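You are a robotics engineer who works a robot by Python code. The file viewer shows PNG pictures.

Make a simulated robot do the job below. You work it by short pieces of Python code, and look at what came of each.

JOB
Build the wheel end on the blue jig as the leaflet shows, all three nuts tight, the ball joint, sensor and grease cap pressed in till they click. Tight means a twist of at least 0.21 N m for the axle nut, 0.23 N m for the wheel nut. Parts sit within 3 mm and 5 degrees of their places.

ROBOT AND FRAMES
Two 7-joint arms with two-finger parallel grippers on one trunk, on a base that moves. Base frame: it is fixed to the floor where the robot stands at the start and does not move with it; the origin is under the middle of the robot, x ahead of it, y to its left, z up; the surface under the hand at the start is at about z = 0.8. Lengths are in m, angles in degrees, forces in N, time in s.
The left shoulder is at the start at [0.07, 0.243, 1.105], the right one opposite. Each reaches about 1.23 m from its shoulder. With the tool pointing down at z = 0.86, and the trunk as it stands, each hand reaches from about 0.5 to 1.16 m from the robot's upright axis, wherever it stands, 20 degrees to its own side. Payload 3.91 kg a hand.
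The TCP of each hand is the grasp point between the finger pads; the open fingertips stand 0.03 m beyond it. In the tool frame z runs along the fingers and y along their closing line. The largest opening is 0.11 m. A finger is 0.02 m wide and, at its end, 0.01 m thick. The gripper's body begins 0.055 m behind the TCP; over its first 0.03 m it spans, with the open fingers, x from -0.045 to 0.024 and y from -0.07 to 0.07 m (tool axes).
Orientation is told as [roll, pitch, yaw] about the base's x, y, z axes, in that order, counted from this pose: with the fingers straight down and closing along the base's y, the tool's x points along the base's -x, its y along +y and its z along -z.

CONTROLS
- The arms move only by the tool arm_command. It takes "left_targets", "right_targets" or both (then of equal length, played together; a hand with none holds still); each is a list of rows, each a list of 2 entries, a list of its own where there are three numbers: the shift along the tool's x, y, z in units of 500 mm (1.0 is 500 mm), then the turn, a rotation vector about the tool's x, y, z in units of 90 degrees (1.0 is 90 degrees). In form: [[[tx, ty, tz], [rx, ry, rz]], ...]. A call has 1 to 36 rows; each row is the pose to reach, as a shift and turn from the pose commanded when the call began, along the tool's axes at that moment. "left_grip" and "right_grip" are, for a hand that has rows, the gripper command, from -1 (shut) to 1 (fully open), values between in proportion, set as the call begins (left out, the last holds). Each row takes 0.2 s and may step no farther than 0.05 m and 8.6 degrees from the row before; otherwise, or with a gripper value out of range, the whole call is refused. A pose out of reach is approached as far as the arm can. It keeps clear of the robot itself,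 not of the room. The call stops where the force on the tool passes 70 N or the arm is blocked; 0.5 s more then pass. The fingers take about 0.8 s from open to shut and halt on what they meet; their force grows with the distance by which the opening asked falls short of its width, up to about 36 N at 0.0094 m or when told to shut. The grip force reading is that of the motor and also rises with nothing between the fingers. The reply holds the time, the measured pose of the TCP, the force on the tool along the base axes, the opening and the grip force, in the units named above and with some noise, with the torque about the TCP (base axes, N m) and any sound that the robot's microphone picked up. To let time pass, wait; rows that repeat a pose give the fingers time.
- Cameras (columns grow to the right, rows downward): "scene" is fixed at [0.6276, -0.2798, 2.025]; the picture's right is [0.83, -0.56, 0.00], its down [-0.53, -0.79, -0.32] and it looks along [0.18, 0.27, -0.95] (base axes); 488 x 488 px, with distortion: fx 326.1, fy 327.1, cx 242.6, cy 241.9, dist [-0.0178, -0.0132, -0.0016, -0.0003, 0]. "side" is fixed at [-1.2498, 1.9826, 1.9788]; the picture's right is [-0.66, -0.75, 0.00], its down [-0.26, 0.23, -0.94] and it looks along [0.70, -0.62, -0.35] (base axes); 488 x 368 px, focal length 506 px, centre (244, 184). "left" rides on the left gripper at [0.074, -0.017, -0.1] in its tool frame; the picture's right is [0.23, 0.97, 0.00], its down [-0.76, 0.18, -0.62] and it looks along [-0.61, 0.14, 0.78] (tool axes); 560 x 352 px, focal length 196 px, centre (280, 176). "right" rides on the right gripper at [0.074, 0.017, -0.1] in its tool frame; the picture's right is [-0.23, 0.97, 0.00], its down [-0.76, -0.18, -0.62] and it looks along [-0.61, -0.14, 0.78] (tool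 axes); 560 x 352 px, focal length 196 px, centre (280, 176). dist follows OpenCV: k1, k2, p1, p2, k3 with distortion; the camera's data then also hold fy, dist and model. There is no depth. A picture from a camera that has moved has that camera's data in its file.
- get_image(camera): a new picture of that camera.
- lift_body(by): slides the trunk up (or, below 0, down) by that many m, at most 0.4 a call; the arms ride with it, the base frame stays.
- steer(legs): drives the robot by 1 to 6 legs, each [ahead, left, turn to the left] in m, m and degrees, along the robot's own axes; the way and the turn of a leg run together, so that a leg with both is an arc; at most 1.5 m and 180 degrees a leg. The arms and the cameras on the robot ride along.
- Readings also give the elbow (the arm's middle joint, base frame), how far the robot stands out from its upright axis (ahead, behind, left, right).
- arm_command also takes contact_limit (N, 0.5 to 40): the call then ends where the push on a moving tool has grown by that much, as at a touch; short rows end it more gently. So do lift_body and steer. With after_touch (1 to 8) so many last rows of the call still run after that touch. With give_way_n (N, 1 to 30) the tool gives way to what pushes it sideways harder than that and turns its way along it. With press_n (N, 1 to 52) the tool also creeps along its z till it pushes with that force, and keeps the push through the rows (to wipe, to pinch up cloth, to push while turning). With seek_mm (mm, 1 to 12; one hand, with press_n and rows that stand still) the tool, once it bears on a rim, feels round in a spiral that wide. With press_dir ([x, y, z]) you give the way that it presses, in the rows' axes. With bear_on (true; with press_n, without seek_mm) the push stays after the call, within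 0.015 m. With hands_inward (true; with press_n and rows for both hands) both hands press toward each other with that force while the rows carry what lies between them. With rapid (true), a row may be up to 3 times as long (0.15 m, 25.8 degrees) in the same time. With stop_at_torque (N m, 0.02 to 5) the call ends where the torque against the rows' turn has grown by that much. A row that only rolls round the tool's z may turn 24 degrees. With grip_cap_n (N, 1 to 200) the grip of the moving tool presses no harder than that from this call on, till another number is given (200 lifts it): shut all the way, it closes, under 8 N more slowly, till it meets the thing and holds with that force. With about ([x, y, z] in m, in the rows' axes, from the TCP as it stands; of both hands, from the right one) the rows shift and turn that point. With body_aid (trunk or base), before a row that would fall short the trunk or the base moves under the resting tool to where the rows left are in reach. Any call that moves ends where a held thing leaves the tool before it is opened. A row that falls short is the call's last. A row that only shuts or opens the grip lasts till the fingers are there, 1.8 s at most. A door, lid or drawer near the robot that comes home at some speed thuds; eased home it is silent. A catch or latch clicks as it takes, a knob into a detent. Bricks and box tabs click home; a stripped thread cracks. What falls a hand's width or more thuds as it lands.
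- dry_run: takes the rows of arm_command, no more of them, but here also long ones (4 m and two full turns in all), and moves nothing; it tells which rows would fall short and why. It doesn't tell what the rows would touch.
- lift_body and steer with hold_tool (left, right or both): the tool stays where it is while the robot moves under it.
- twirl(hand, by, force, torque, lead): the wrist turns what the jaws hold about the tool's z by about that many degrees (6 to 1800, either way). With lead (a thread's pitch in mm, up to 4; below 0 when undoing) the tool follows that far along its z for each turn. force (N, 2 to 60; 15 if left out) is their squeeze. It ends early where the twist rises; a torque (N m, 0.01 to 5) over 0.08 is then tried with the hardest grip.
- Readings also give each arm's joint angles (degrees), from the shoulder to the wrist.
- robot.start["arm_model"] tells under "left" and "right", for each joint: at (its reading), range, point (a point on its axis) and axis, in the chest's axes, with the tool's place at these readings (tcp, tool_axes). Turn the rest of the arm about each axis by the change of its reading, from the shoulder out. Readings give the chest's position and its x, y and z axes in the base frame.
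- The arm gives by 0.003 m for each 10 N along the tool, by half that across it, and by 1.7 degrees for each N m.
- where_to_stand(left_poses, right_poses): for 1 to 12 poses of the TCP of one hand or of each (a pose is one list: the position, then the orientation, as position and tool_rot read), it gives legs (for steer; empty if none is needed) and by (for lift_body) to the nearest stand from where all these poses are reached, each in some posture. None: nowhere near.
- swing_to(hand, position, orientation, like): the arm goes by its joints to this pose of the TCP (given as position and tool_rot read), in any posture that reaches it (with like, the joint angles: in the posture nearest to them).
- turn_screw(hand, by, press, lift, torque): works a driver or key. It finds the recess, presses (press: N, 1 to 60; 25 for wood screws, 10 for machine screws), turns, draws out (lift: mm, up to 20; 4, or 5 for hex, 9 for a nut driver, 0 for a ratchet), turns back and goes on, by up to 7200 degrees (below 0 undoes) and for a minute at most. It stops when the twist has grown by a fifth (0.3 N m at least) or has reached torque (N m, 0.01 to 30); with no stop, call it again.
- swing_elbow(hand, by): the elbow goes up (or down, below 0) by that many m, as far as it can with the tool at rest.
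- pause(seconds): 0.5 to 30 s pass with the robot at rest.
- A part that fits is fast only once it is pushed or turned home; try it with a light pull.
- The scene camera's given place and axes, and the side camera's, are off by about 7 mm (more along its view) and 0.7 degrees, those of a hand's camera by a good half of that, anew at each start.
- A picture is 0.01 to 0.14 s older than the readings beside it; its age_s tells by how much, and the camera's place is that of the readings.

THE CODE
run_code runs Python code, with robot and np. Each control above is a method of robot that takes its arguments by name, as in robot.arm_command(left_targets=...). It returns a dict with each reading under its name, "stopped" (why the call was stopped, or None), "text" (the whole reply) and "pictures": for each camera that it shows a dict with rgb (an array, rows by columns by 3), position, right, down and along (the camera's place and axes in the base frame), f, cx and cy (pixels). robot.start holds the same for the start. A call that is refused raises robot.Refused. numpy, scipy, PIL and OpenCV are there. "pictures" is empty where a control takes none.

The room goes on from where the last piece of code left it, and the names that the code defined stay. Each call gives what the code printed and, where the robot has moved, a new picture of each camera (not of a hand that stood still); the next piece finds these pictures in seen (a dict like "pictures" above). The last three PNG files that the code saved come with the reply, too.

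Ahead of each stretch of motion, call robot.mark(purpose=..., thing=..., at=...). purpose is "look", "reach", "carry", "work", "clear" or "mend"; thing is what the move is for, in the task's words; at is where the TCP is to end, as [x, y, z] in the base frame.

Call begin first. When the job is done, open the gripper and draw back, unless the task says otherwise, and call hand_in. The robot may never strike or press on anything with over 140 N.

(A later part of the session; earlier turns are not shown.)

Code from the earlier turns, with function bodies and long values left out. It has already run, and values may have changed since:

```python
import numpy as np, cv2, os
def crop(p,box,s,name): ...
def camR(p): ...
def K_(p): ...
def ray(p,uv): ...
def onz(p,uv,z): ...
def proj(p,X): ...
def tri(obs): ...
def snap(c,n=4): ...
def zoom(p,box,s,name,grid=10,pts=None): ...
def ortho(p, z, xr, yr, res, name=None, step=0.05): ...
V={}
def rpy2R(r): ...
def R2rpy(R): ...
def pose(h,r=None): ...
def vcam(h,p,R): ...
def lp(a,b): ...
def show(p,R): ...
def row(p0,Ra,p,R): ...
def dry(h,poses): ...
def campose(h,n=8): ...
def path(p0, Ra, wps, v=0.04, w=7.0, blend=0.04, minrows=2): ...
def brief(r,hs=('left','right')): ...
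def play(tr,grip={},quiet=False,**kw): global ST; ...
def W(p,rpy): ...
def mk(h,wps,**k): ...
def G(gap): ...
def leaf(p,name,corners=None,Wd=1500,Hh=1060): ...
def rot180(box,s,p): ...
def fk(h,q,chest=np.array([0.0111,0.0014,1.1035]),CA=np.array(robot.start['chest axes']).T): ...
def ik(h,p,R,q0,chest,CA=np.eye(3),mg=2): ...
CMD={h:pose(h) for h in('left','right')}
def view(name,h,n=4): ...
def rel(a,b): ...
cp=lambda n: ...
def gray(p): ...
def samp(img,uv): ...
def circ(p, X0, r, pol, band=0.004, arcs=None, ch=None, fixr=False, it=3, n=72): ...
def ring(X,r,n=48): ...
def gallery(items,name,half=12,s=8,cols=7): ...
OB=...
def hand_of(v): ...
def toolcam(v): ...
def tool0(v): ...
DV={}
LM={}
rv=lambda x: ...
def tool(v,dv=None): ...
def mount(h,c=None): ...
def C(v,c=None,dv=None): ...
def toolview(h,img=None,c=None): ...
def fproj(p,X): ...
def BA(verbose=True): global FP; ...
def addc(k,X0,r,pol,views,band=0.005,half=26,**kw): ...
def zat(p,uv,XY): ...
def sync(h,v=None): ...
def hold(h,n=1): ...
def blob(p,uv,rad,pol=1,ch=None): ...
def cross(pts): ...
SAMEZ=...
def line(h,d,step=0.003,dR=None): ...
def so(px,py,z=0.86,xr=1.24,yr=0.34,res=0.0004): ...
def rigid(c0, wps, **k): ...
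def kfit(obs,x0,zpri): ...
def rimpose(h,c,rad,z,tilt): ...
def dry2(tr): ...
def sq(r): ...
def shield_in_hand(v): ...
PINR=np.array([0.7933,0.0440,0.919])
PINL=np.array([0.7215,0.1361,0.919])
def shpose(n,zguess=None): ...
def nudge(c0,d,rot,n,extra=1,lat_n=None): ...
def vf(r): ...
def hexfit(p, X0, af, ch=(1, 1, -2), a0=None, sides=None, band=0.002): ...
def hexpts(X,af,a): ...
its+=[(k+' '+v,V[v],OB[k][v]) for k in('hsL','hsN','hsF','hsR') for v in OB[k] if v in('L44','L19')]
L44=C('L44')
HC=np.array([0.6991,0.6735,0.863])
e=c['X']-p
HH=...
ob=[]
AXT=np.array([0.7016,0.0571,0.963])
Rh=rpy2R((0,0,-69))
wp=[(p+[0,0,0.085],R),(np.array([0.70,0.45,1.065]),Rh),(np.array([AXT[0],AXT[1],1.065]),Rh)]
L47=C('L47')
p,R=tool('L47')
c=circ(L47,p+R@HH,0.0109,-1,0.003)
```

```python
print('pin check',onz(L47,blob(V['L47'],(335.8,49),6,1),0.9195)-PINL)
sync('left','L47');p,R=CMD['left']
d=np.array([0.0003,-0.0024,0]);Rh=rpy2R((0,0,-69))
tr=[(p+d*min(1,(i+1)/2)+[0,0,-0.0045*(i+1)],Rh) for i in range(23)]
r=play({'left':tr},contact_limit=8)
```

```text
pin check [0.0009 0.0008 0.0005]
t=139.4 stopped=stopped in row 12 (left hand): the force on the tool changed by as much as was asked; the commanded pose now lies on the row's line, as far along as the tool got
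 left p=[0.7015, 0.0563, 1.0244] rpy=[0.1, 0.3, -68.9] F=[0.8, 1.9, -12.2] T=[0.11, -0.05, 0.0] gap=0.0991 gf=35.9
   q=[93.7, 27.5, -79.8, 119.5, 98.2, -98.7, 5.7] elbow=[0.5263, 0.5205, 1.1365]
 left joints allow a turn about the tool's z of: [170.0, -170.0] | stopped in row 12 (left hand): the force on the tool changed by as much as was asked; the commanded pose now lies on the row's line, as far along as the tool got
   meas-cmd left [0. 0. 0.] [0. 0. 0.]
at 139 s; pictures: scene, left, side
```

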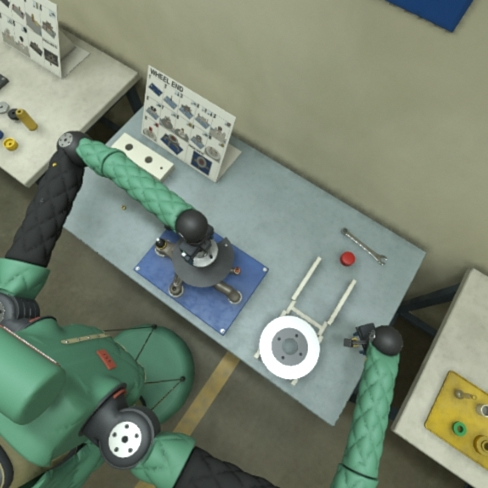

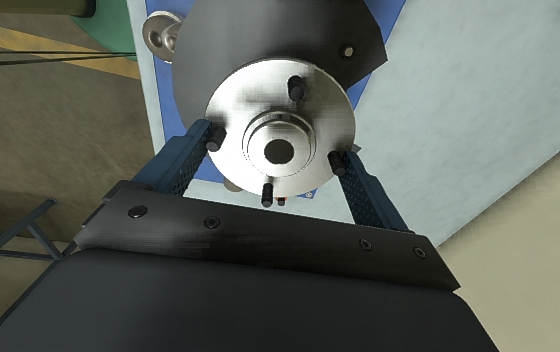

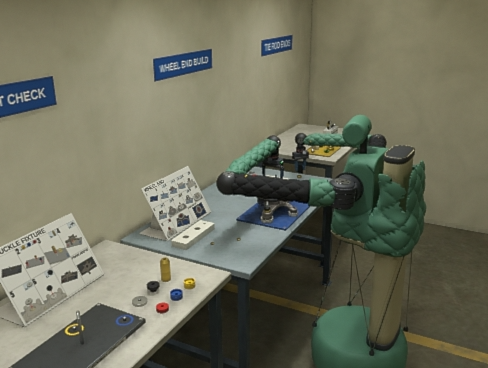

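```python
p,R=CMD['left'];d=np.array([0.0004,0.001,0])
tr=[(p+d,R)]+[(p+d+[0,0,-0.004*(i+1)],R) for i in range(16)]
r=play({'left':tr},contact_limit=9)
```

```text
t=143.3 stopped=stopped in row 17 (left hand): the force on the tool changed by as much as was asked; the commanded pose now lies on the row's line, as far along as the tool got
 left p=[0.7016, 0.0558, 0.9679] rpy=[0.0, 0.3, -68.9] F=[0.8, 2.0, -11.1] T=[0.05, -0.06, -0.03] gap=0.0991 gf=36.3
   q=[90.0, 27.8, -82.3, 120.6, 93.4, -96.6, 5.8] elbow=[0.5245, 0.522, 1.1047]
 left joints allow a turn about the tool's z of: [170.0, -170.0] | stopped in row 17 (left hand): the force on the tool changed by as much as was asked; the commanded pose now lies on the row's line, as far along as the tool got
   meas-cmd left [0. 0. 0.] [0. 0. 0.]
at 143 s; pictures: scene, left, side
```

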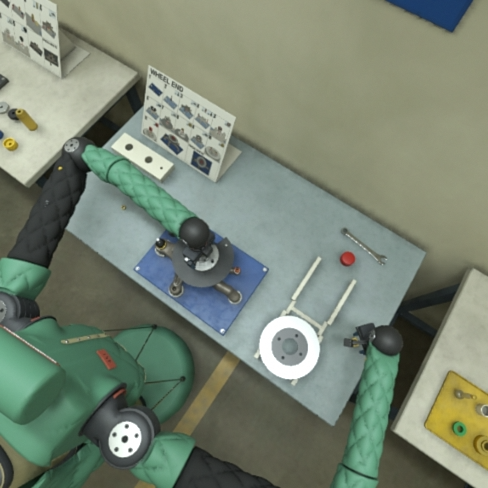

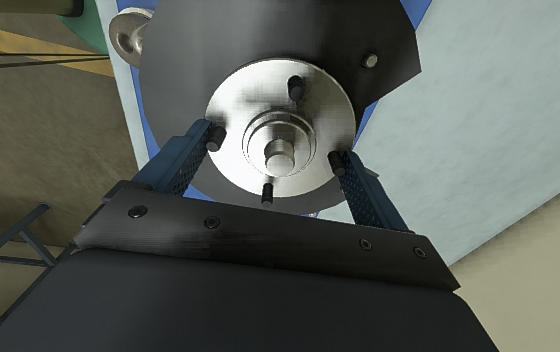

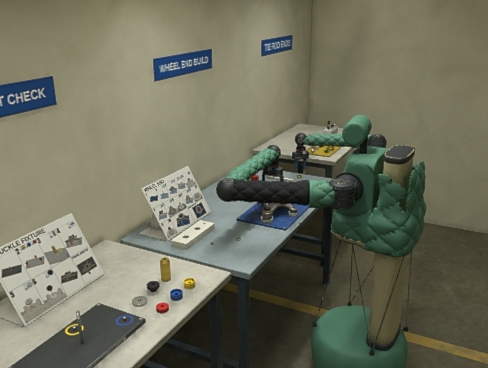

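```python
R44=C('R44');hx=hexfit(R44,onz(R44,(282.5,117.5),0.813),0.0295,ch=(1,1,-1),a0=11);c=circ(R44,hx['X'],0.0101,-1,0.002,ch=[1,1,-1]);print(hx,c['X'],c['r'])
print('nut top',tri([(R44,c['uv']),(C('R36'),OB['anut']['R36'])]))
robot.mark(purpose='clear',thing='hub',at=[0.62,0.31,1.03])
r=play({'left':hold('left')},grip={'left':1},quiet=True)
view('L48','left');L48=C('L48');sync('left','L48');sync('right','R44')
HS={}
for k,uv in(('L',(297.3,92.5)),('N',(211.7,146.5)),('F',(340,171.5)),('R',(266.8,204.5))):
    HS[k]=onz(L48,uv,0.9555)
print(HS);print('hub yaw',np.degrees(np.arctan2(*(HS['F']-HS['N'])[1::-1])),np.degrees(np.arctan2(*(HS['L']-HS['R'])[1::-1]))-90)
zoom(L48,(190,60,370,220),6,'a.png',10,pts=proj(L48,list(HS.values())))
pl,Rl=CMD['left'];AN=c['X'].copy();psi=hx['a']+60-90
robot.mark(purpose='reach',thing='axle nut',at=[AN[0],AN[1],0.833])
tl=mk('left',[(pl+[0,0,0.06],Rl),W((0.62,0.31,1.03),(0,0,-55))],blend=0.02)
tr=mk('right',[W((AN[0],AN[1],0.86),(0,0,psi)),W((AN[0],AN[1],0.833),(0,0,psi))],v=0.009,blend=0.008)
r=play({'left':tl,'right':tr})
view('R49','right');view('L49','left');view('S49','scene',8);R49=C('R49');p,R=tool('R49')
c=circ(R49,AN,0.0101,-1,0.003,ch=[1,1,-1]);hx=hexfit(R49,c['X'],0.0295,ch=(1,1,-1),a0=11,sides=[0,1,4,5]);print(c['X'],c['r'],hx,p,R2rpy(R),R.T@(c['X']-p))
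zoom(R49,(220,100,340,200),8,'b.png',10,pts=proj(R49,np.vstack([c['E'],hexpts(hx['X'],hx['af'],hx['a'])])))
```

```text
{'X': array([ 0.9948, -0.4927,  0.813 ]), 'af': np.float64(0.02948165348358141), 'a': np.float64(10.918599575836147), 'score': np.float64(69.34014892578125)} [ 0.995  -0.4928  0.813 ] 0.010398364354287678
nut top (array([ 0.9942, -0.4923,  0.8151]), [array([ 0. , -0.2]), array([0.1, 0.1])])
L48 mount [ 73.4 -18.1 -98.8] [-0.17 -0.08 -0.08]
{'L': array([0.6843, 0.0985, 0.9555]), 'N': array([0.6586, 0.04  , 0.9555]), 'F': array([0.7425, 0.0728, 0.9555]), 'R': array([0.7175, 0.0137, 0.9555])}
hub yaw 21.374767803658752 21.371356654042316
t=147.2 stopped=None
 left p=[0.6191, 0.3093, 1.0336] rpy=[0.2, 0.1, -55.2] F=[-0.1, -0.3, -0.1] T=[0.01, 0.02, 0.0] gap=0.1101 gf=0.1
   q=[91.4, 57.6, -75.3, 127.8, 99.9, -101.9, -2.1] elbow=[0.2862, 0.675, 1.115]
 right p=[0.9946, -0.4924, 0.8349] rpy=[0.1, 0.1, -19.1] F=[0.2, 0.4, 0.3] T=[0.02, 0.02, 0.01] gap=0.0495 gf=0.1
   q=[81.0, 79.8, -86.8, 97.7, -92.4, 84.1, -124.7] elbow=[0.5637, -0.7596, 1.0784]
 left joints allow a turn about the tool's z of: [170.0, -170.0] | right joints allow a turn about the tool's z of: [290.0, -40.0]
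   meas-cmd left [-0.9 -0.7  3.6] [ 0.2  -0.11 -0.2 ]
   meas-cmd right [-0.4  0.4  1.9] [ 0.13  0.06 -0.02]
R49 mount [ 73.2  18.7 -99.1] [-0.14  0.15 -0.17]
L49 mount [ 72.2 -16.7 -98.8] [-0.04 -0.04 -0.13]
[ 0.9942 -0.4921  0.813 ] 0.010378255544790544 {'X': array([ 0.9938, -0.4918,  0.813 ]), 'af': np.float64(0.03018825798060231), 'a': np.float64(13.338368047169265), 'score': np.float64(51.46794509887695)} [ 0.995  -0.4918  0.8345] [  0.1259   0.094  -19.0218] [ 0.0006 -0.0006  0.0215]
at 147 s; pictures: scene, right, left, side, a.png, b.png
```

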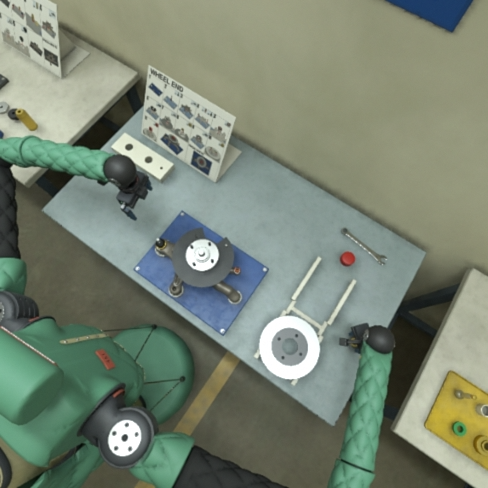

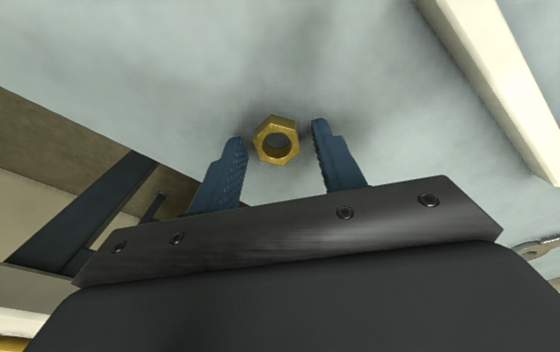

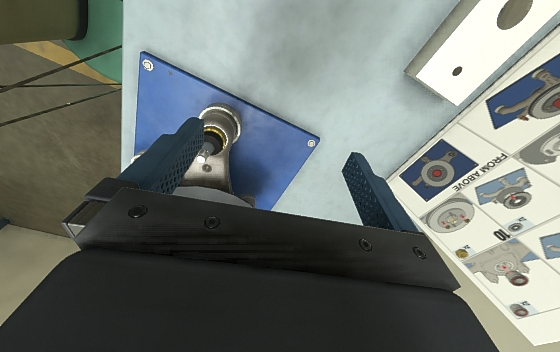

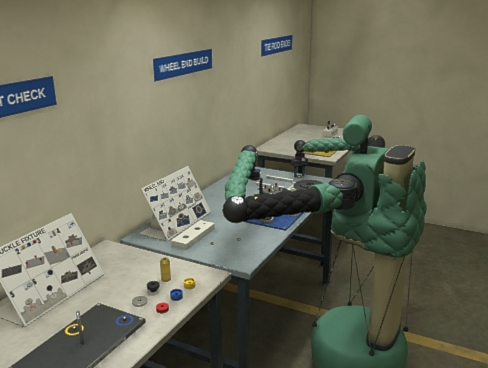

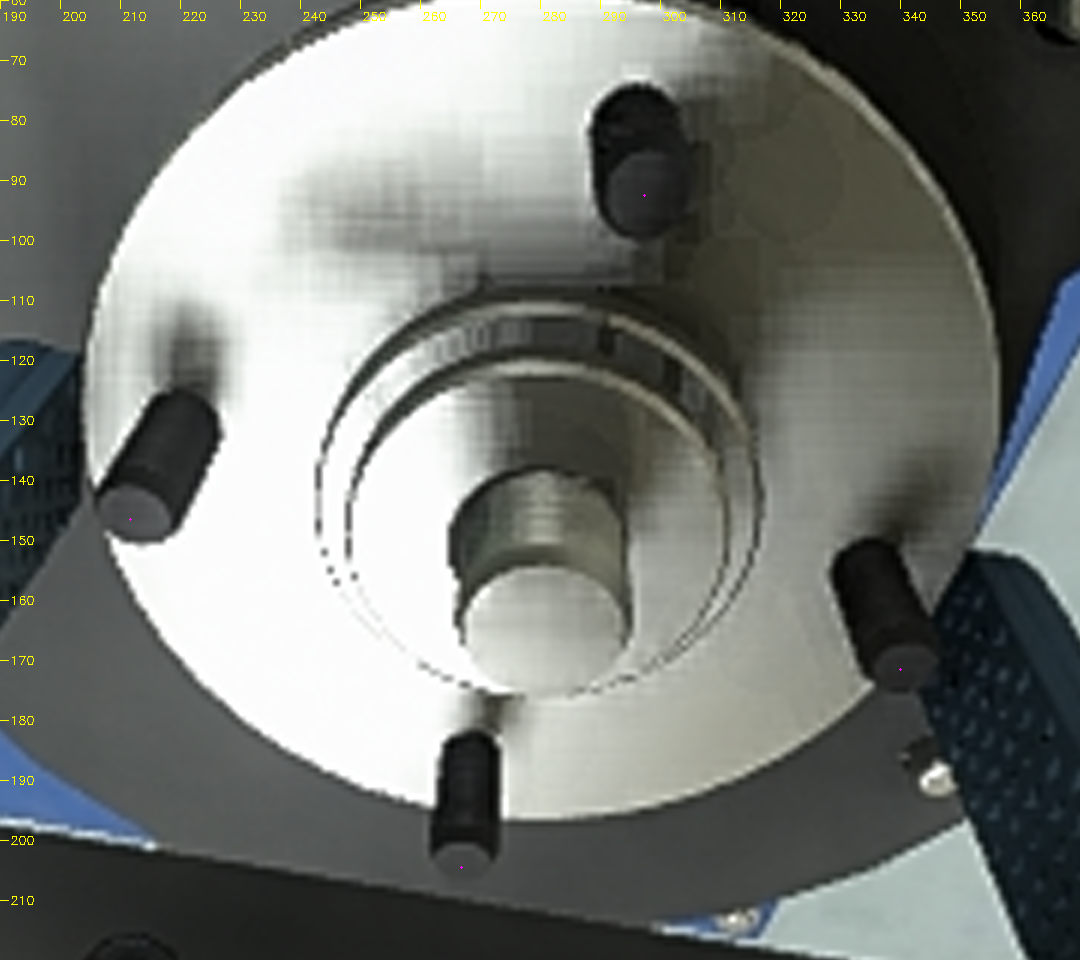

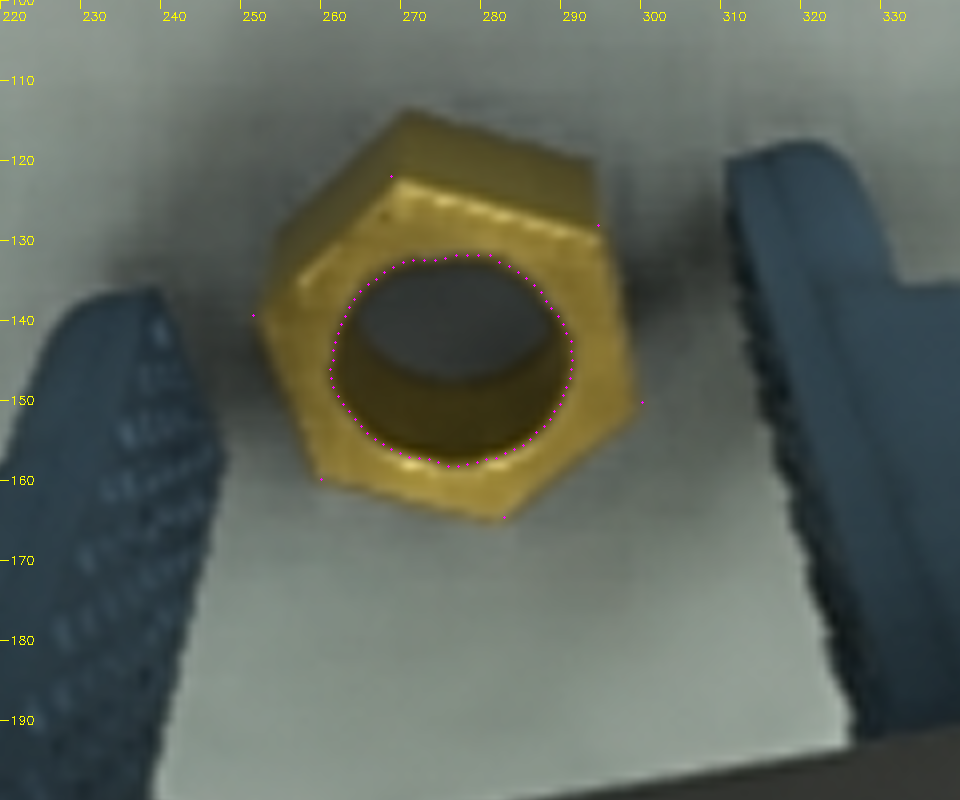

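```python
cb=circ(R49,(*c['X'][:2],0.8),0.0103,-1,0.003,ch=[1,0.3,-1.3],arcs=[(-60,20)],fixr=True);print('bottom',cb['X'],zat(R49,c['uv'],cb['X']))
NX=onz(R49,c['uv'],0.8142);e=NX-p;print(NX,R.T@e)
q=CMD['right'][0]+np.r_[e[:2],-0.001]
r=play({'right':[(q,CMD['right'][1])]*5},grip={'right':-1})
view('R50','right');p,R=tool('R50');c=circ(C('R50'),NX,0.0103,-1,0.003,ch=[1,1,-1]);NH=R.T@(c['X']-p);print('in hand',NH,c['r'],c['uv'],p)
ca=circ(L48,onz(L48,(280.6,165.2),0.963),0.0088,1,0.0015,arcs=[(30,200)]);print('axle top',ca['X'],ca['r'],'studs mid',np.mean(list(HS.values()),0))
AXT=np.array([0.7018,0.0572,0.963])
sync('right','R50');p,R=CMD['right']
robot.mark(purpose='carry',thing='axle nut',at=[AXT[0],AXT[1],0.995])
wp=[(np.array([0.98,-0.47,0.93]),R),(np.array([0.82,-0.17,1.03]),R),(np.r_[AXT[:2],1.03],R),(np.r_[AXT[:2],1.006],R)]
r=play({'right':mk('right',wp,v=0.038,blend=0.025)})
view('R51','right');R51=C('R51')
zoom(R51,(200,60,360,200),7,'a.png',10,pts=proj(R51,np.vstack([ring(AXT,0.0088),ring(AXT-[0,0,0.017],0.0235)]+list(HS.values()))))
```

```text
bottom [ 0.9935 -0.4916  0.8   ] (np.float64(0.81462037823505), np.float64(3.394042620532624e-05))
[ 0.9937 -0.4917  0.8142] [ 0.0013 -0.0004  0.0203]
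t=148.3 stopped=None
 right p=[0.9939, -0.493, 0.8342] rpy=[0.3, 0.2, -19.0] F=[0.1, -0.2, 0.1] T=[-0.02, 0.0, 0.0] gap=0.0292 gf=35.9
   q=[80.9, 79.8, -86.9, 97.8, -92.3, 84.0, -124.7] elbow=[0.565, -0.7601, 1.0795]
 right joints allow a turn about the tool's z of: [290.0, -40.0]
   meas-cmd right [ 0.2 -0.2  2.2] [0.35 0.09 0.08]
R50 mount [ 73.7  19.1 -99. ] [ 0.14  0.21 -0.13]
in hand [-0.0008 -0.0004  0.0195] 0.010362738486537286 [277.245  148.5597] [ 0.994  -0.4923  0.8337]
axle top [0.7015 0.0572 0.963 ] 0.008848533097451518 studs mid [0.7007 0.0562 0.9555]
t=153.7 stopped=None
 right p=[0.7019, 0.0569, 1.0016] rpy=[0.1, 0.1, -19.1] F=[0.1, 0.4, -0.2] T=[0.0, 0.03, 0.0] gap=0.0292 gf=36.5
   q=[93.9, 36.3, -82.5, 124.0, -82.4, 96.2, -54.4] elbow=[0.7994, -0.4356, 1.1402]
 right joints allow a turn about the tool's z of: [230.0, -110.0]
   meas-cmd right [ 0.1 -0.3 -4.4] [-0.12 -0.09 -0.15]
R51 mount [ 72.3  18.1 -99.8] [ 0.01  0.1  -0.12]
at 154 s; pictures: scene, right, side, a.png
```

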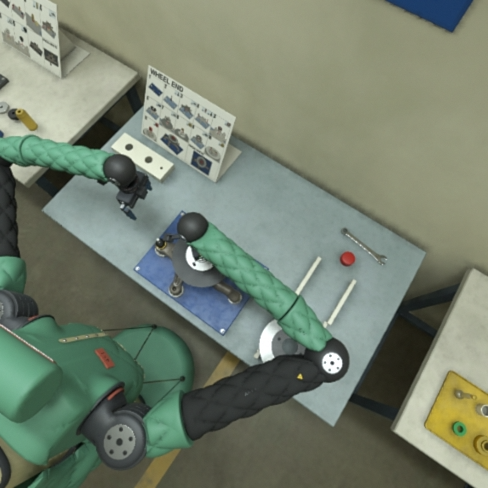

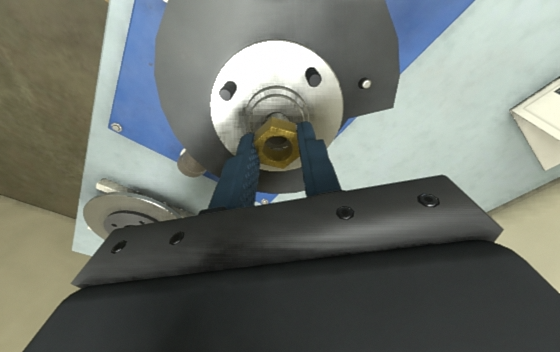

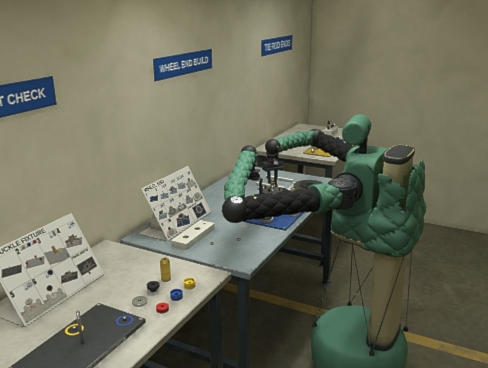

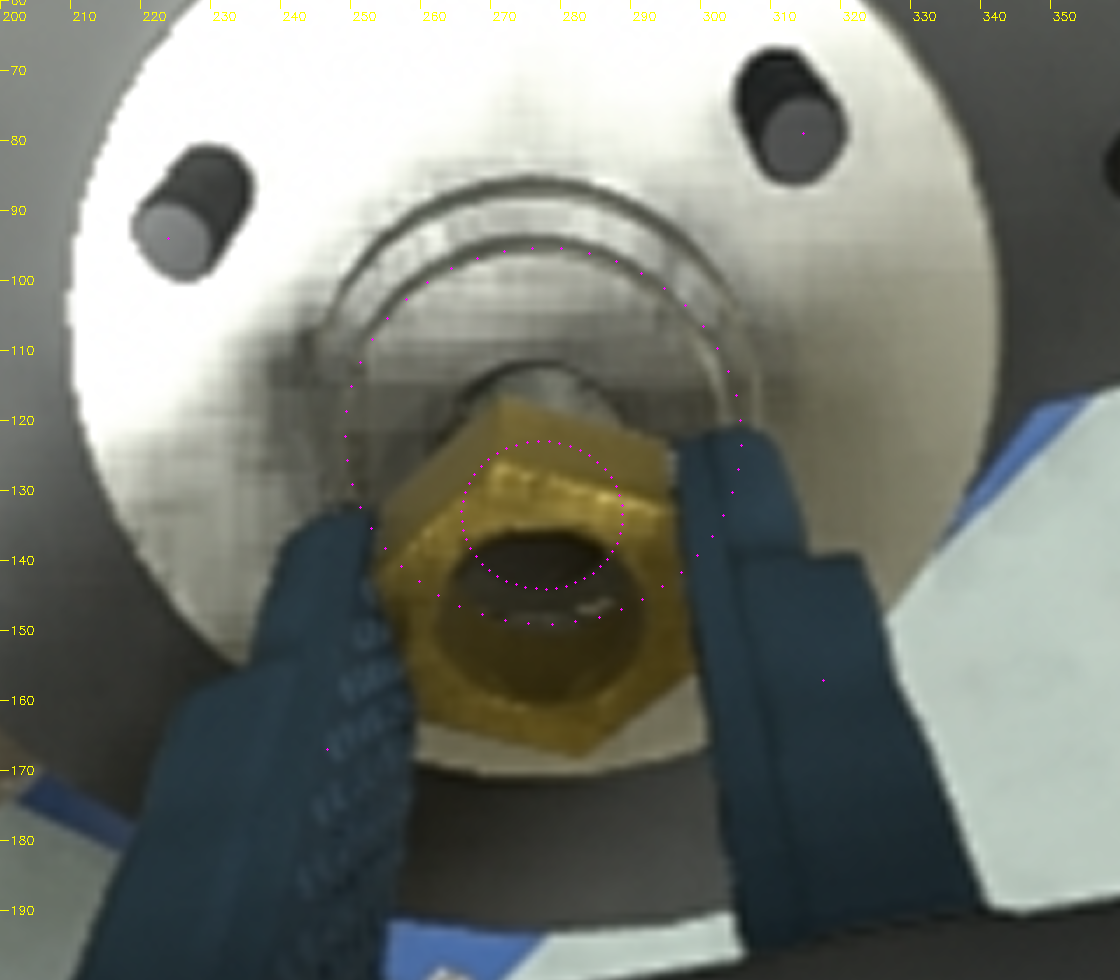

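```python
p,R=tool('R51')
c=circ(R51,(*AXT[:2],0.946),0.0235,0,0.002,arcs=[(110,220)]);print('hub top',c['X'],c['r'])
print([onz(R51,uv,0.9555)-HS[k] for k,uv in(('L',(314.3,80)),('N',(224.8,94.6)))])
print('nut',p+R@NH,p)
sync('right','R51');p,R=CMD['right']
d=np.array([-0.0006,0.001,0]);Rn=rpy2R((0,0,-19.1))
tr=[(p+d+[0,0,-0.0015*(i+1)],Rn) for i in range(10)]
r=play({'right':tr},contact_limit=4)
```

```text
hub top [0.6991 0.0577 0.946 ] 0.02244758472532876
[array([ 0.0004, -0.0005,  0.    ]), array([0.0006, 0.0002, 0.    ])]
nut [0.7032 0.0564 0.982 ] [0.7026 0.0569 1.0016]
t=155.1 stopped=stopped in row 4 (right hand): the force on the tool changed by as much as was asked; the commanded pose now lies on the row's line, as far along as the tool got
 right p=[0.7012, 0.059, 0.9977] rpy=[0.0, 0.1, -19.1] F=[-0.1, 0.0, -1.7] T=[0.0, 0.01, 0.02] gap=0.0292 gf=35.8
   q=[93.6, 36.1, -82.7, 123.9, -82.7, 96.0, -54.3] elbow=[0.8008, -0.4309, 1.1374]
 right joints allow a turn about the tool's z of: [230.0, -110.0] | stopped in row 4 (right hand): the force on the tool changed by as much as was asked; the commanded pose now lies on the row's line, as far along as the tool got
   meas-cmd right [0. 0. 0.] [0. 0. 0.]
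at 155 s; pictures: scene, right, side
```

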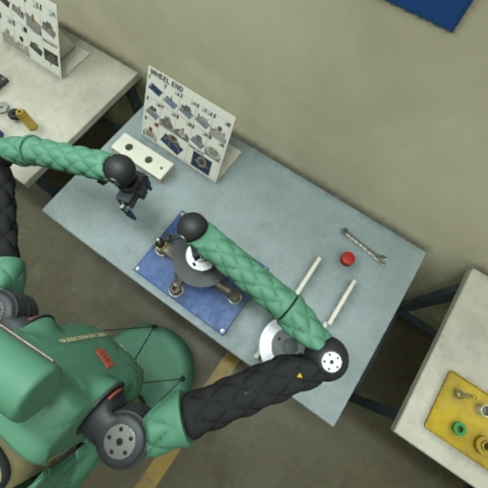

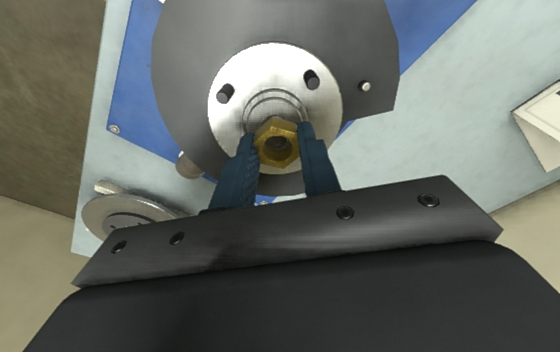

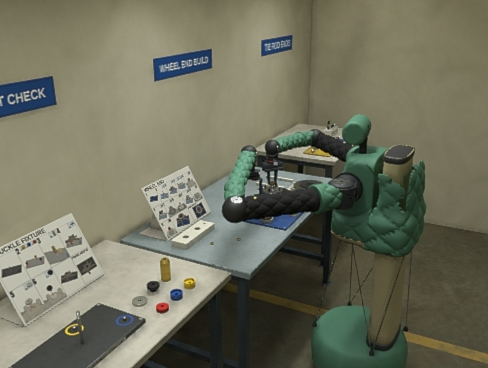

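```python
def axis_from_hub(v,ztop=0.946):
    c_=C(v);p,R=tool(v)
    cf=circ(c_,(*AXT[:2],0.934),0.0565,1,0.003,arcs=[(R2rpy(R)[2]+180-95,R2rpy(R)[2]+180+95)],fixr=False)
    return cf
view('R52','right');R52=C('R52');p,R=tool('R52')
for v in('R51','R52'):
    cf=axis_from_hub(v);p,R=tool(v);print(v,'flange',cf['X'],cf['r'],'nut',p+R@NH)
cf=circ(L48,(*AXT[:2],0.934),0.0565,1,0.003,arcs=[(60,160),(-100,-40)]);print('L48 flange',cf['X'],cf['r'],'axle',ca['X'])
c=circ(R52,p+R@NH,0.0103,-1,0.002,ch=[1,1,-1]);print(R.T@(c['X']-p),c['uv'])
zoom(R52,(235,95,320,175),12,'a.png',10,pts=proj(R52,np.vstack([ring(AXT,0.0088)])))
```

```text
R52 mount [  72.4   18.6 -101.4] [-0.03  0.1  -0.07]
R51 flange [0.7012 0.0563 0.934 ] 0.05710755128465381 nut [0.7032 0.0564 0.982 ]
R52 flange [0.701  0.0565 0.934 ] 0.057502885811961724 nut [0.7025 0.0587 0.9789]
L48 flange [0.7013 0.0574 0.934 ] 0.057218301143028866 axle [0.7015 0.0572 0.963 ]
[-0.0008 -0.0003  0.0195] [277.3465 148.6354]
at 155 s; pictures: a.png
```

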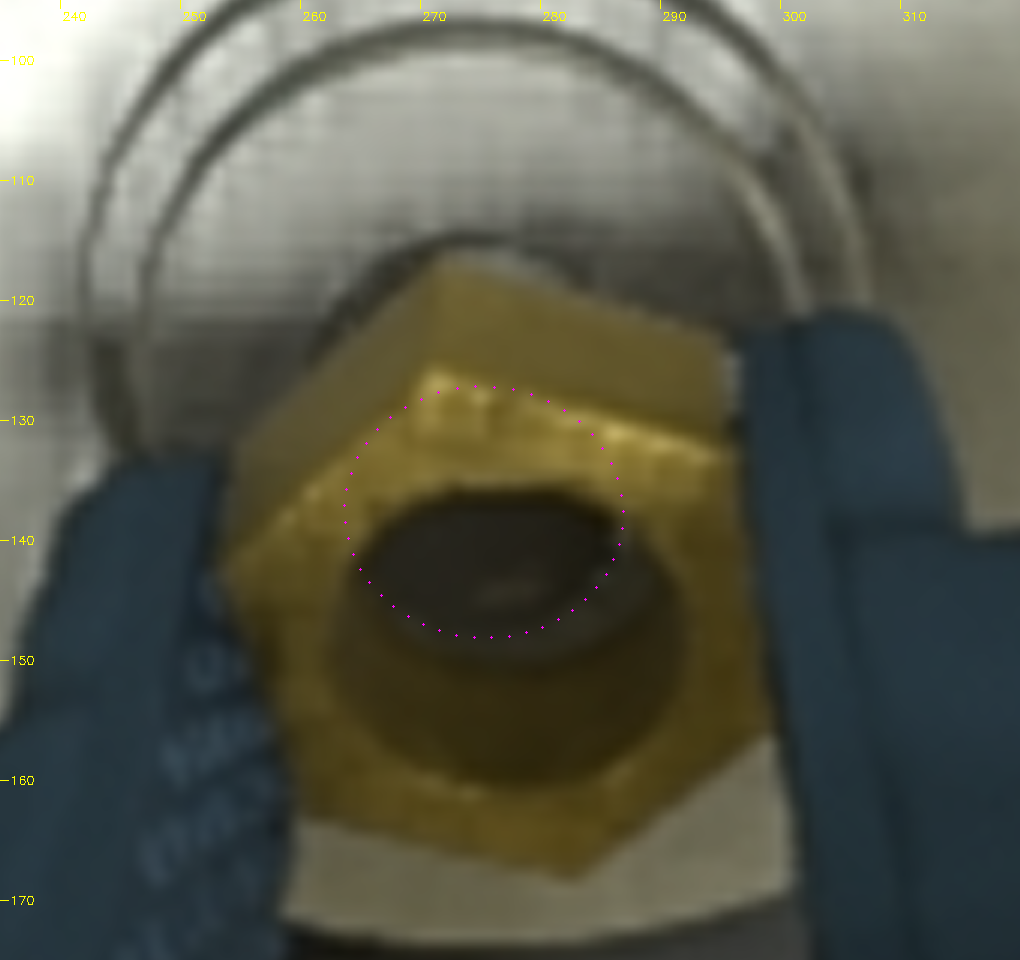

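```python
zoom(V['R52'],(200,60,420,260),4,'a.png')
```

```text
at 155 s; pictures: a.png
```

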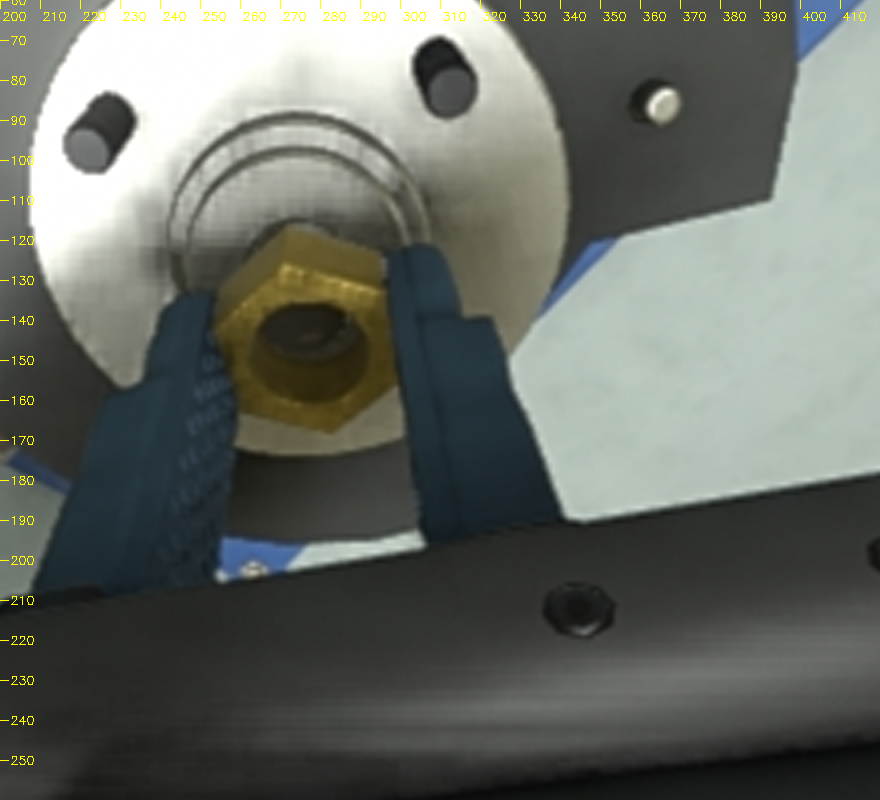

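```python
c_=C('R52');p,R=tool('R52');print(p,R2rpy(R))
f1=axis_from_hub('R52');print('flange',f1['X'],f1['r'],f1['rms'])
yaw=R2rpy(R)[2]
f2=circ(c_,(*AXT[:2],0.946),0.0235,1,0.0015,arcs=[(yaw+180-80,yaw+180+80)]);print('step2',f2['X'],f2['r'],f2['rms'])
Xn=p+R@np.array([-0.0008,-0.0004,0.0195]);print('nut',Xn)
f3=circ(c_,Xn,0.0095,-1,0.002,ch=(1,1,-1));print('hole',f3['X'],f3['r'],f3['rms'])
h=hexfit(c_,Xn,0.0295,ch=(1,1,-1));print(h)
pts=np.vstack([proj(c_,f1['E']),proj(c_,f2['E']),proj(c_,f3['E']),proj(c_,ring(np.r_[f1['X'][:2],0.963],0.010))]) if True else None
zoom(V['R52'],(230,80,330,180),9,'a.png',pts=pts)
```

```text
[0.7019 0.0593 0.9984] [ -0.0296   0.071  -19.0738]
flange [0.701  0.0565 0.934 ] 0.057502885811961724 9.35412599354056e-05
step2 [0.7016 0.0566 0.946 ] 0.02356119247854239 0.00019046264707247434
nut [0.7025 0.0587 0.9789]
hole [0.7026 0.0587 0.9789] 0.010319647271903196 0.00011476324700497934
{'X': array([0.7019, 0.0589, 0.9789]), 'af': np.float64(0.028939092554712373), 'a': np.float64(9.942696057024524), 'score': np.float64(29.81925392150879)}
at 155 s; pictures: a.png
```

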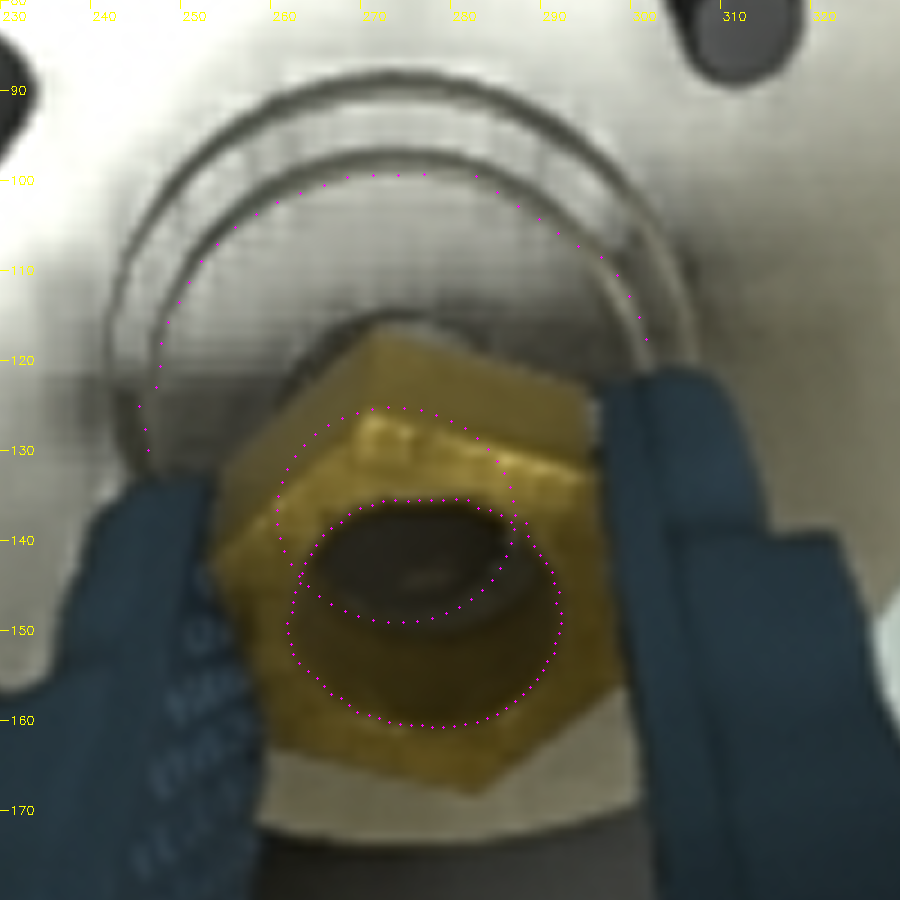

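```python
sync('right','R52')
p,R=CMD['right']
robot.mark(purpose='carry',thing='axle nut',at=[0.7006,0.0571,0.993])
t=[(p+np.array([-0.00065,-0.0011,0.0004]),R),(p+np.array([-0.0013,-0.0022,0.0002]),R)]
t+=[(p+np.array([-0.0013,-0.0022,-0.0012*k]),R) for k in range(1,7)]
r=play({'right':t},contact_limit=4)
view('R53','right')
c_=C('R53');p,R=tool('R53');print(p,R2rpy(R))
f1=axis_from_hub('R53');print('flange',f1['X'],f1['r'],f1['rms'])
Xn=p+R@np.array([-0.0008,-0.0004,0.0195]);print('nut',Xn)
f3=circ(c_,Xn,0.0103,-1,0.002,ch=(1,1,-1));print('hole',f3['X'],f3['r'],f3['rms'])
zoom(V['R53'],(230,80,330,180),9,'a.png')
```

```text
t=157.6 stopped=None
 right p=[0.702, 0.0571, 0.9907] rpy=[0.0, 0.1, -19.1] F=[0.1, -0.1, -0.7] T=[-0.01, 0.01, 0.05] gap=0.0292 gf=35.9
   q=[93.1, 36.4, -83.0, 124.2, -83.4, 95.7, -54.3] elbow=[0.8002, -0.4312, 1.132]
 right joints allow a turn about the tool's z of: [230.0, -110.0]
   meas-cmd right [ 1.4  0.  -0.5] [ 0.04  0.02 -0.03]
R53 mount [ 74.3  17.7 -99. ] [ 0.01  0.13 -0.27]
[0.7018 0.0574 0.9902] [ -0.0464   0.0881 -18.9756]
flange [0.7012 0.0566 0.934 ] 0.057384921511367544 8.961858551758198e-05
nut [0.7024 0.0567 0.9707]
hole [0.7024 0.0568 0.9707] 0.01032109295421694 0.00012541442745841146
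at 158 s; pictures: scene, right, side, a.png
```

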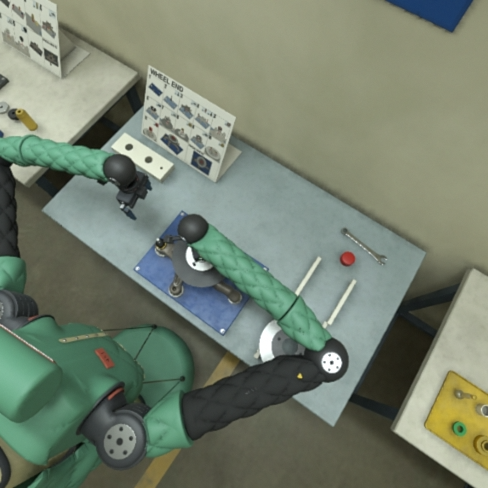

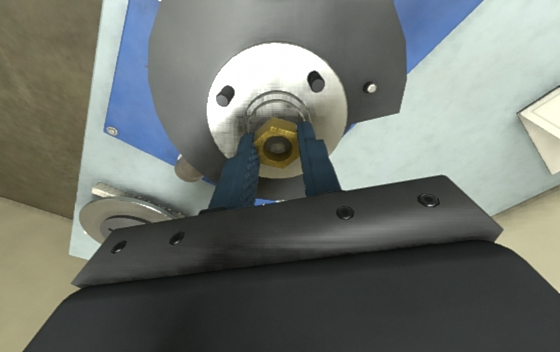

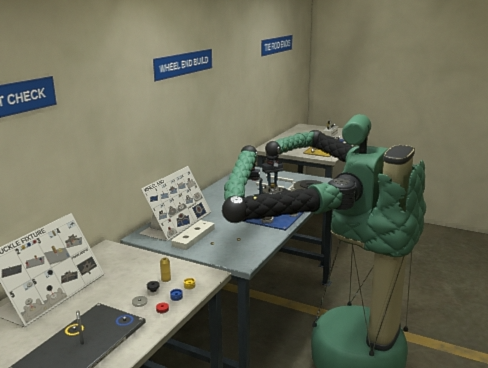

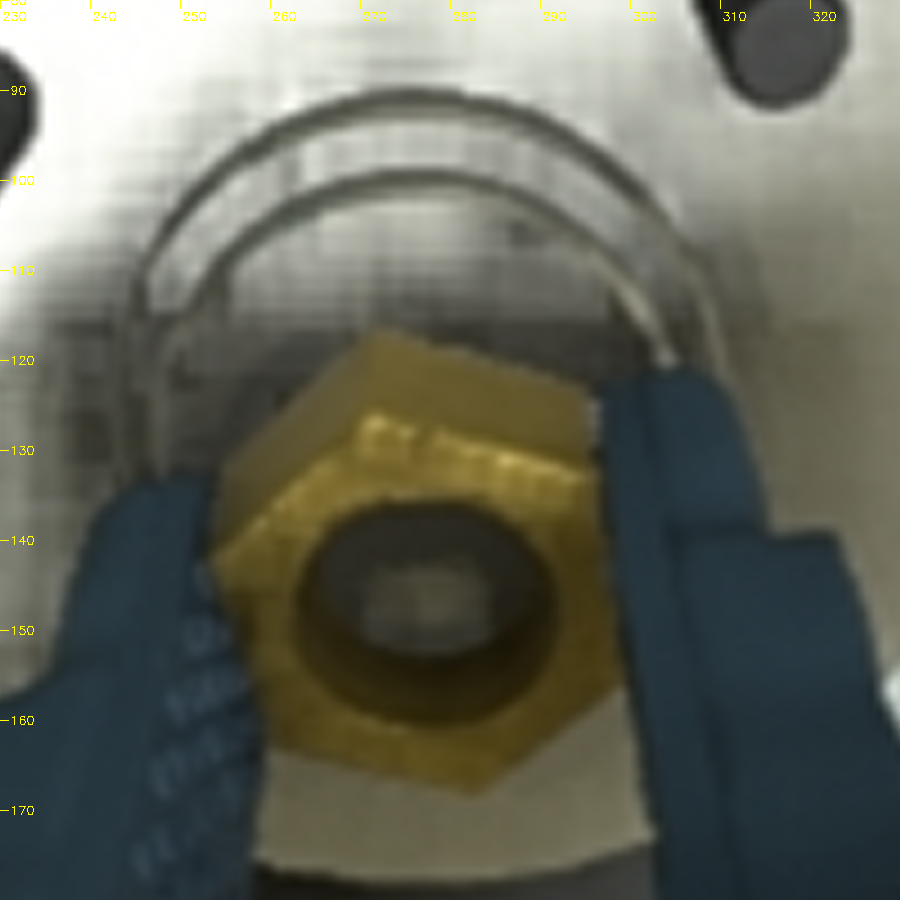

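```python
p,R=CMD['right']
t=[(p+np.array([-0.0006*min(1,k/2),0,-0.0012*k]),R) for k in range(1,11)]
r=play({'right':t},contact_limit=4)
view('R54','right')
c_=C('R54');p,R=tool('R54');print(p,R2rpy(R))
f1=axis_from_hub('R54');print('flange',f1['X'],f1['r'],f1['rms'])
Xn=p+R@np.array([-0.0008,-0.0004,0.0195]);print('nut',Xn)
f3=circ(c_,Xn,0.0103,-1,0.002,ch=(1,1,-1));print('hole',f3['X'],f3['r'],f3['rms'])
zoom(V['R54'],(230,80,330,180),9,'a.png')
```

```text
t=159.2 stopped=stopped in row 6 (right hand): the force on the tool changed by as much as was asked; the commanded pose now lies on the row's line, as far along as the tool got
 right p=[0.7009, 0.057, 0.9863] rpy=[0.1, 0.1, -19.1] F=[1.4, 2.2, 0.5] T=[0.03, 0.0, -0.04] gap=0.0292 gf=35.7
   q=[92.7, 36.4, -83.2, 124.4, -83.9, 95.5, -54.2] elbow=[0.7989, -0.4334, 1.1257]
 right joints allow a turn about the tool's z of: [230.0, -110.0] | stopped in row 6 (right hand): the force on the tool changed by as much as was asked; the commanded pose now lies on the row's line, as far along as the tool got
   meas-cmd right [0. 0. 0.] [0. 0. 0.]
R54 mount [ 74.   18.5 -99.9] [-0.11  0.15 -0.15]
[0.7009 0.0577 0.9863] [  0.1144   0.0974 -19.0323]
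flange [0.7012 0.0566 0.934 ] 0.057520506921012904 0.00012748835608585377
nut [0.7015 0.0571 0.9668]
hole [0.7014 0.0572 0.9668] 0.010364168909260776 0.0001187478510158808
at 159 s; pictures: scene, right, side, a.png
```

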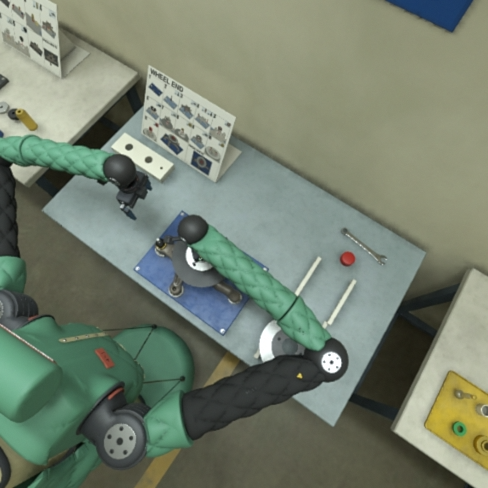

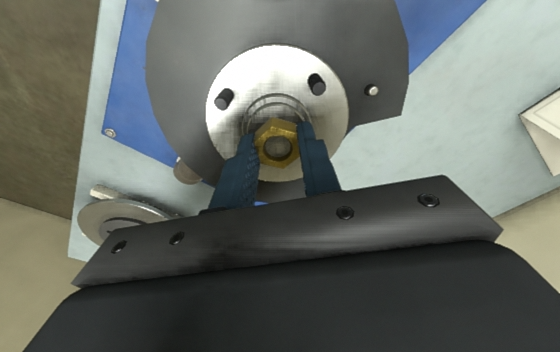

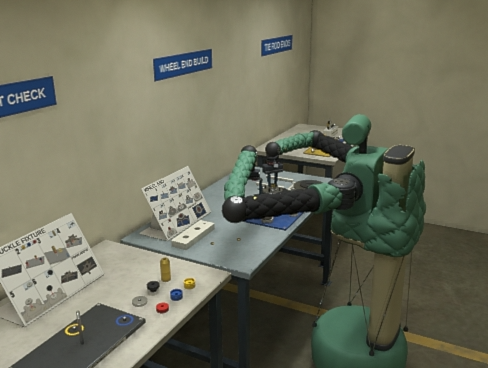

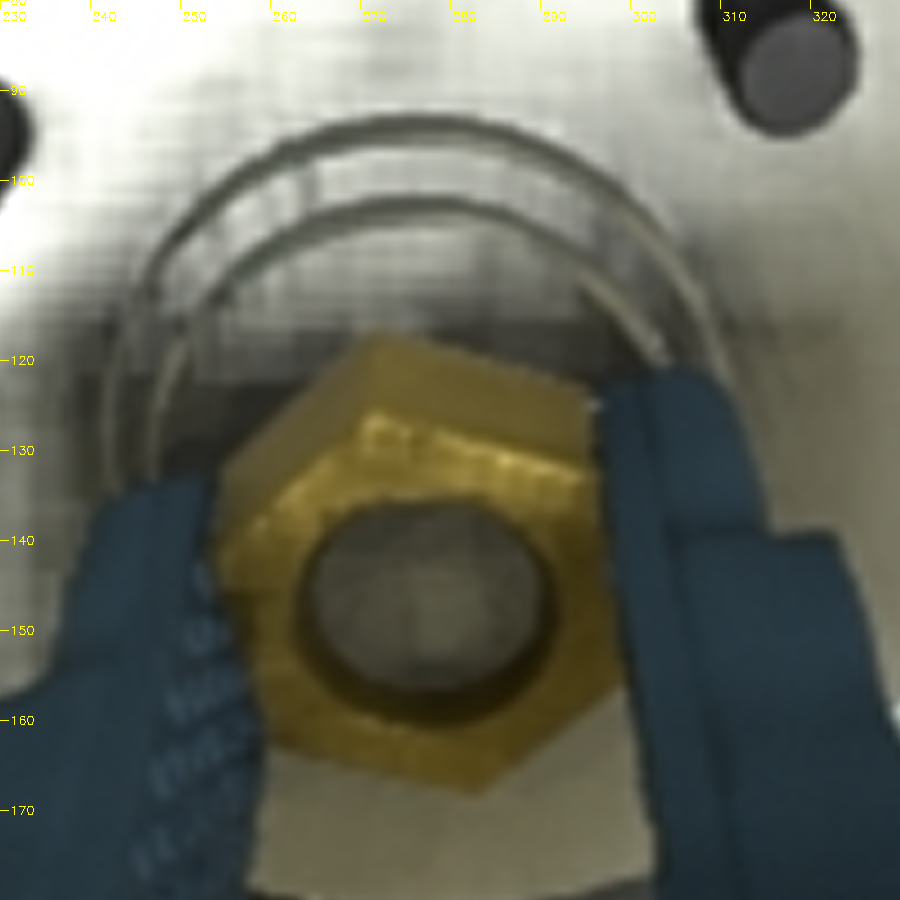

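```python
robot.mark(purpose='work',thing='axle nut',at=[0.7009,0.057,0.980])
p0,R0=pose('right')
rows=[[[0,0,0],[0,0,a/90]] for a in [6,18,36,54,72,90,108,126,144,162,174,180,180]]
try:
    r=robot.arm_command(right_targets=rows,press_n=5,stop_at_torque=0.3,about=[-0.0006,-0.0004,0])
except robot.Refused as e:
    print('refused',e)
else:
    ST=r;print(r['text']);sync('right')
    view('R55','right');zoom(V['R55'],(200,60,360,200),6,'a.png')
    print(tool('R55')[0])
```

```text
clock: 162.2
left_position: [0.618, 0.3119, 1.0317]
left_tool_rot: [-0.1, 0.1, -55.1]
left_ft_force: [0.0, 0.0, -0.4]
left_ft_torque: [0.01, -0.01, 0.02]
left_finger_gap: 0.1101
left_finger_force: 0.1
left_joint angles: [91.7, 57.5, -75.8, 128.0, 100.1, -101.8, -1.9]
left_elbow: [0.287, 0.6735, 1.1206]
right_position: [0.7015, 0.0567, 0.9852]
right_tool_rot: [0.1, 0.2, 161.0]
right_ft_force: [0.7, 1.1, 3.2]
right_ft_torque: [-0.01, 0.04, 0.01]
right_finger_gap: 0.0292
right_finger_force: 35.5
right_joint angles: [95.5, 36.5, -86.3, 124.4, -83.0, 93.3, 125.6]
right_elbow: [0.7987, -0.4337, 1.1469]
right joints allow a turn about the tool's z of: [50.0, -290.0]
trunk travel left (down, up): [-0.547, 0.393]
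robot x, y, heading: [0.1325, -0.0925, 18.3]
stands out: [0.659, 0.27, 0.766, 0.612]
chest position: [0.1414, -0.0879, 1.1013]
chest axes: [[0.9491, 0.3147, -0.009], [-0.3147, 0.9492, -0.0015], [0.008, 0.0042, 1.0]]
R55 mount [ 77.2  -8.3 -99.6] [  0.12   0.14 -19.05]
[0.7026 0.0566 0.985 ]
at 162 s; pictures: scene, right, side, a.png
```

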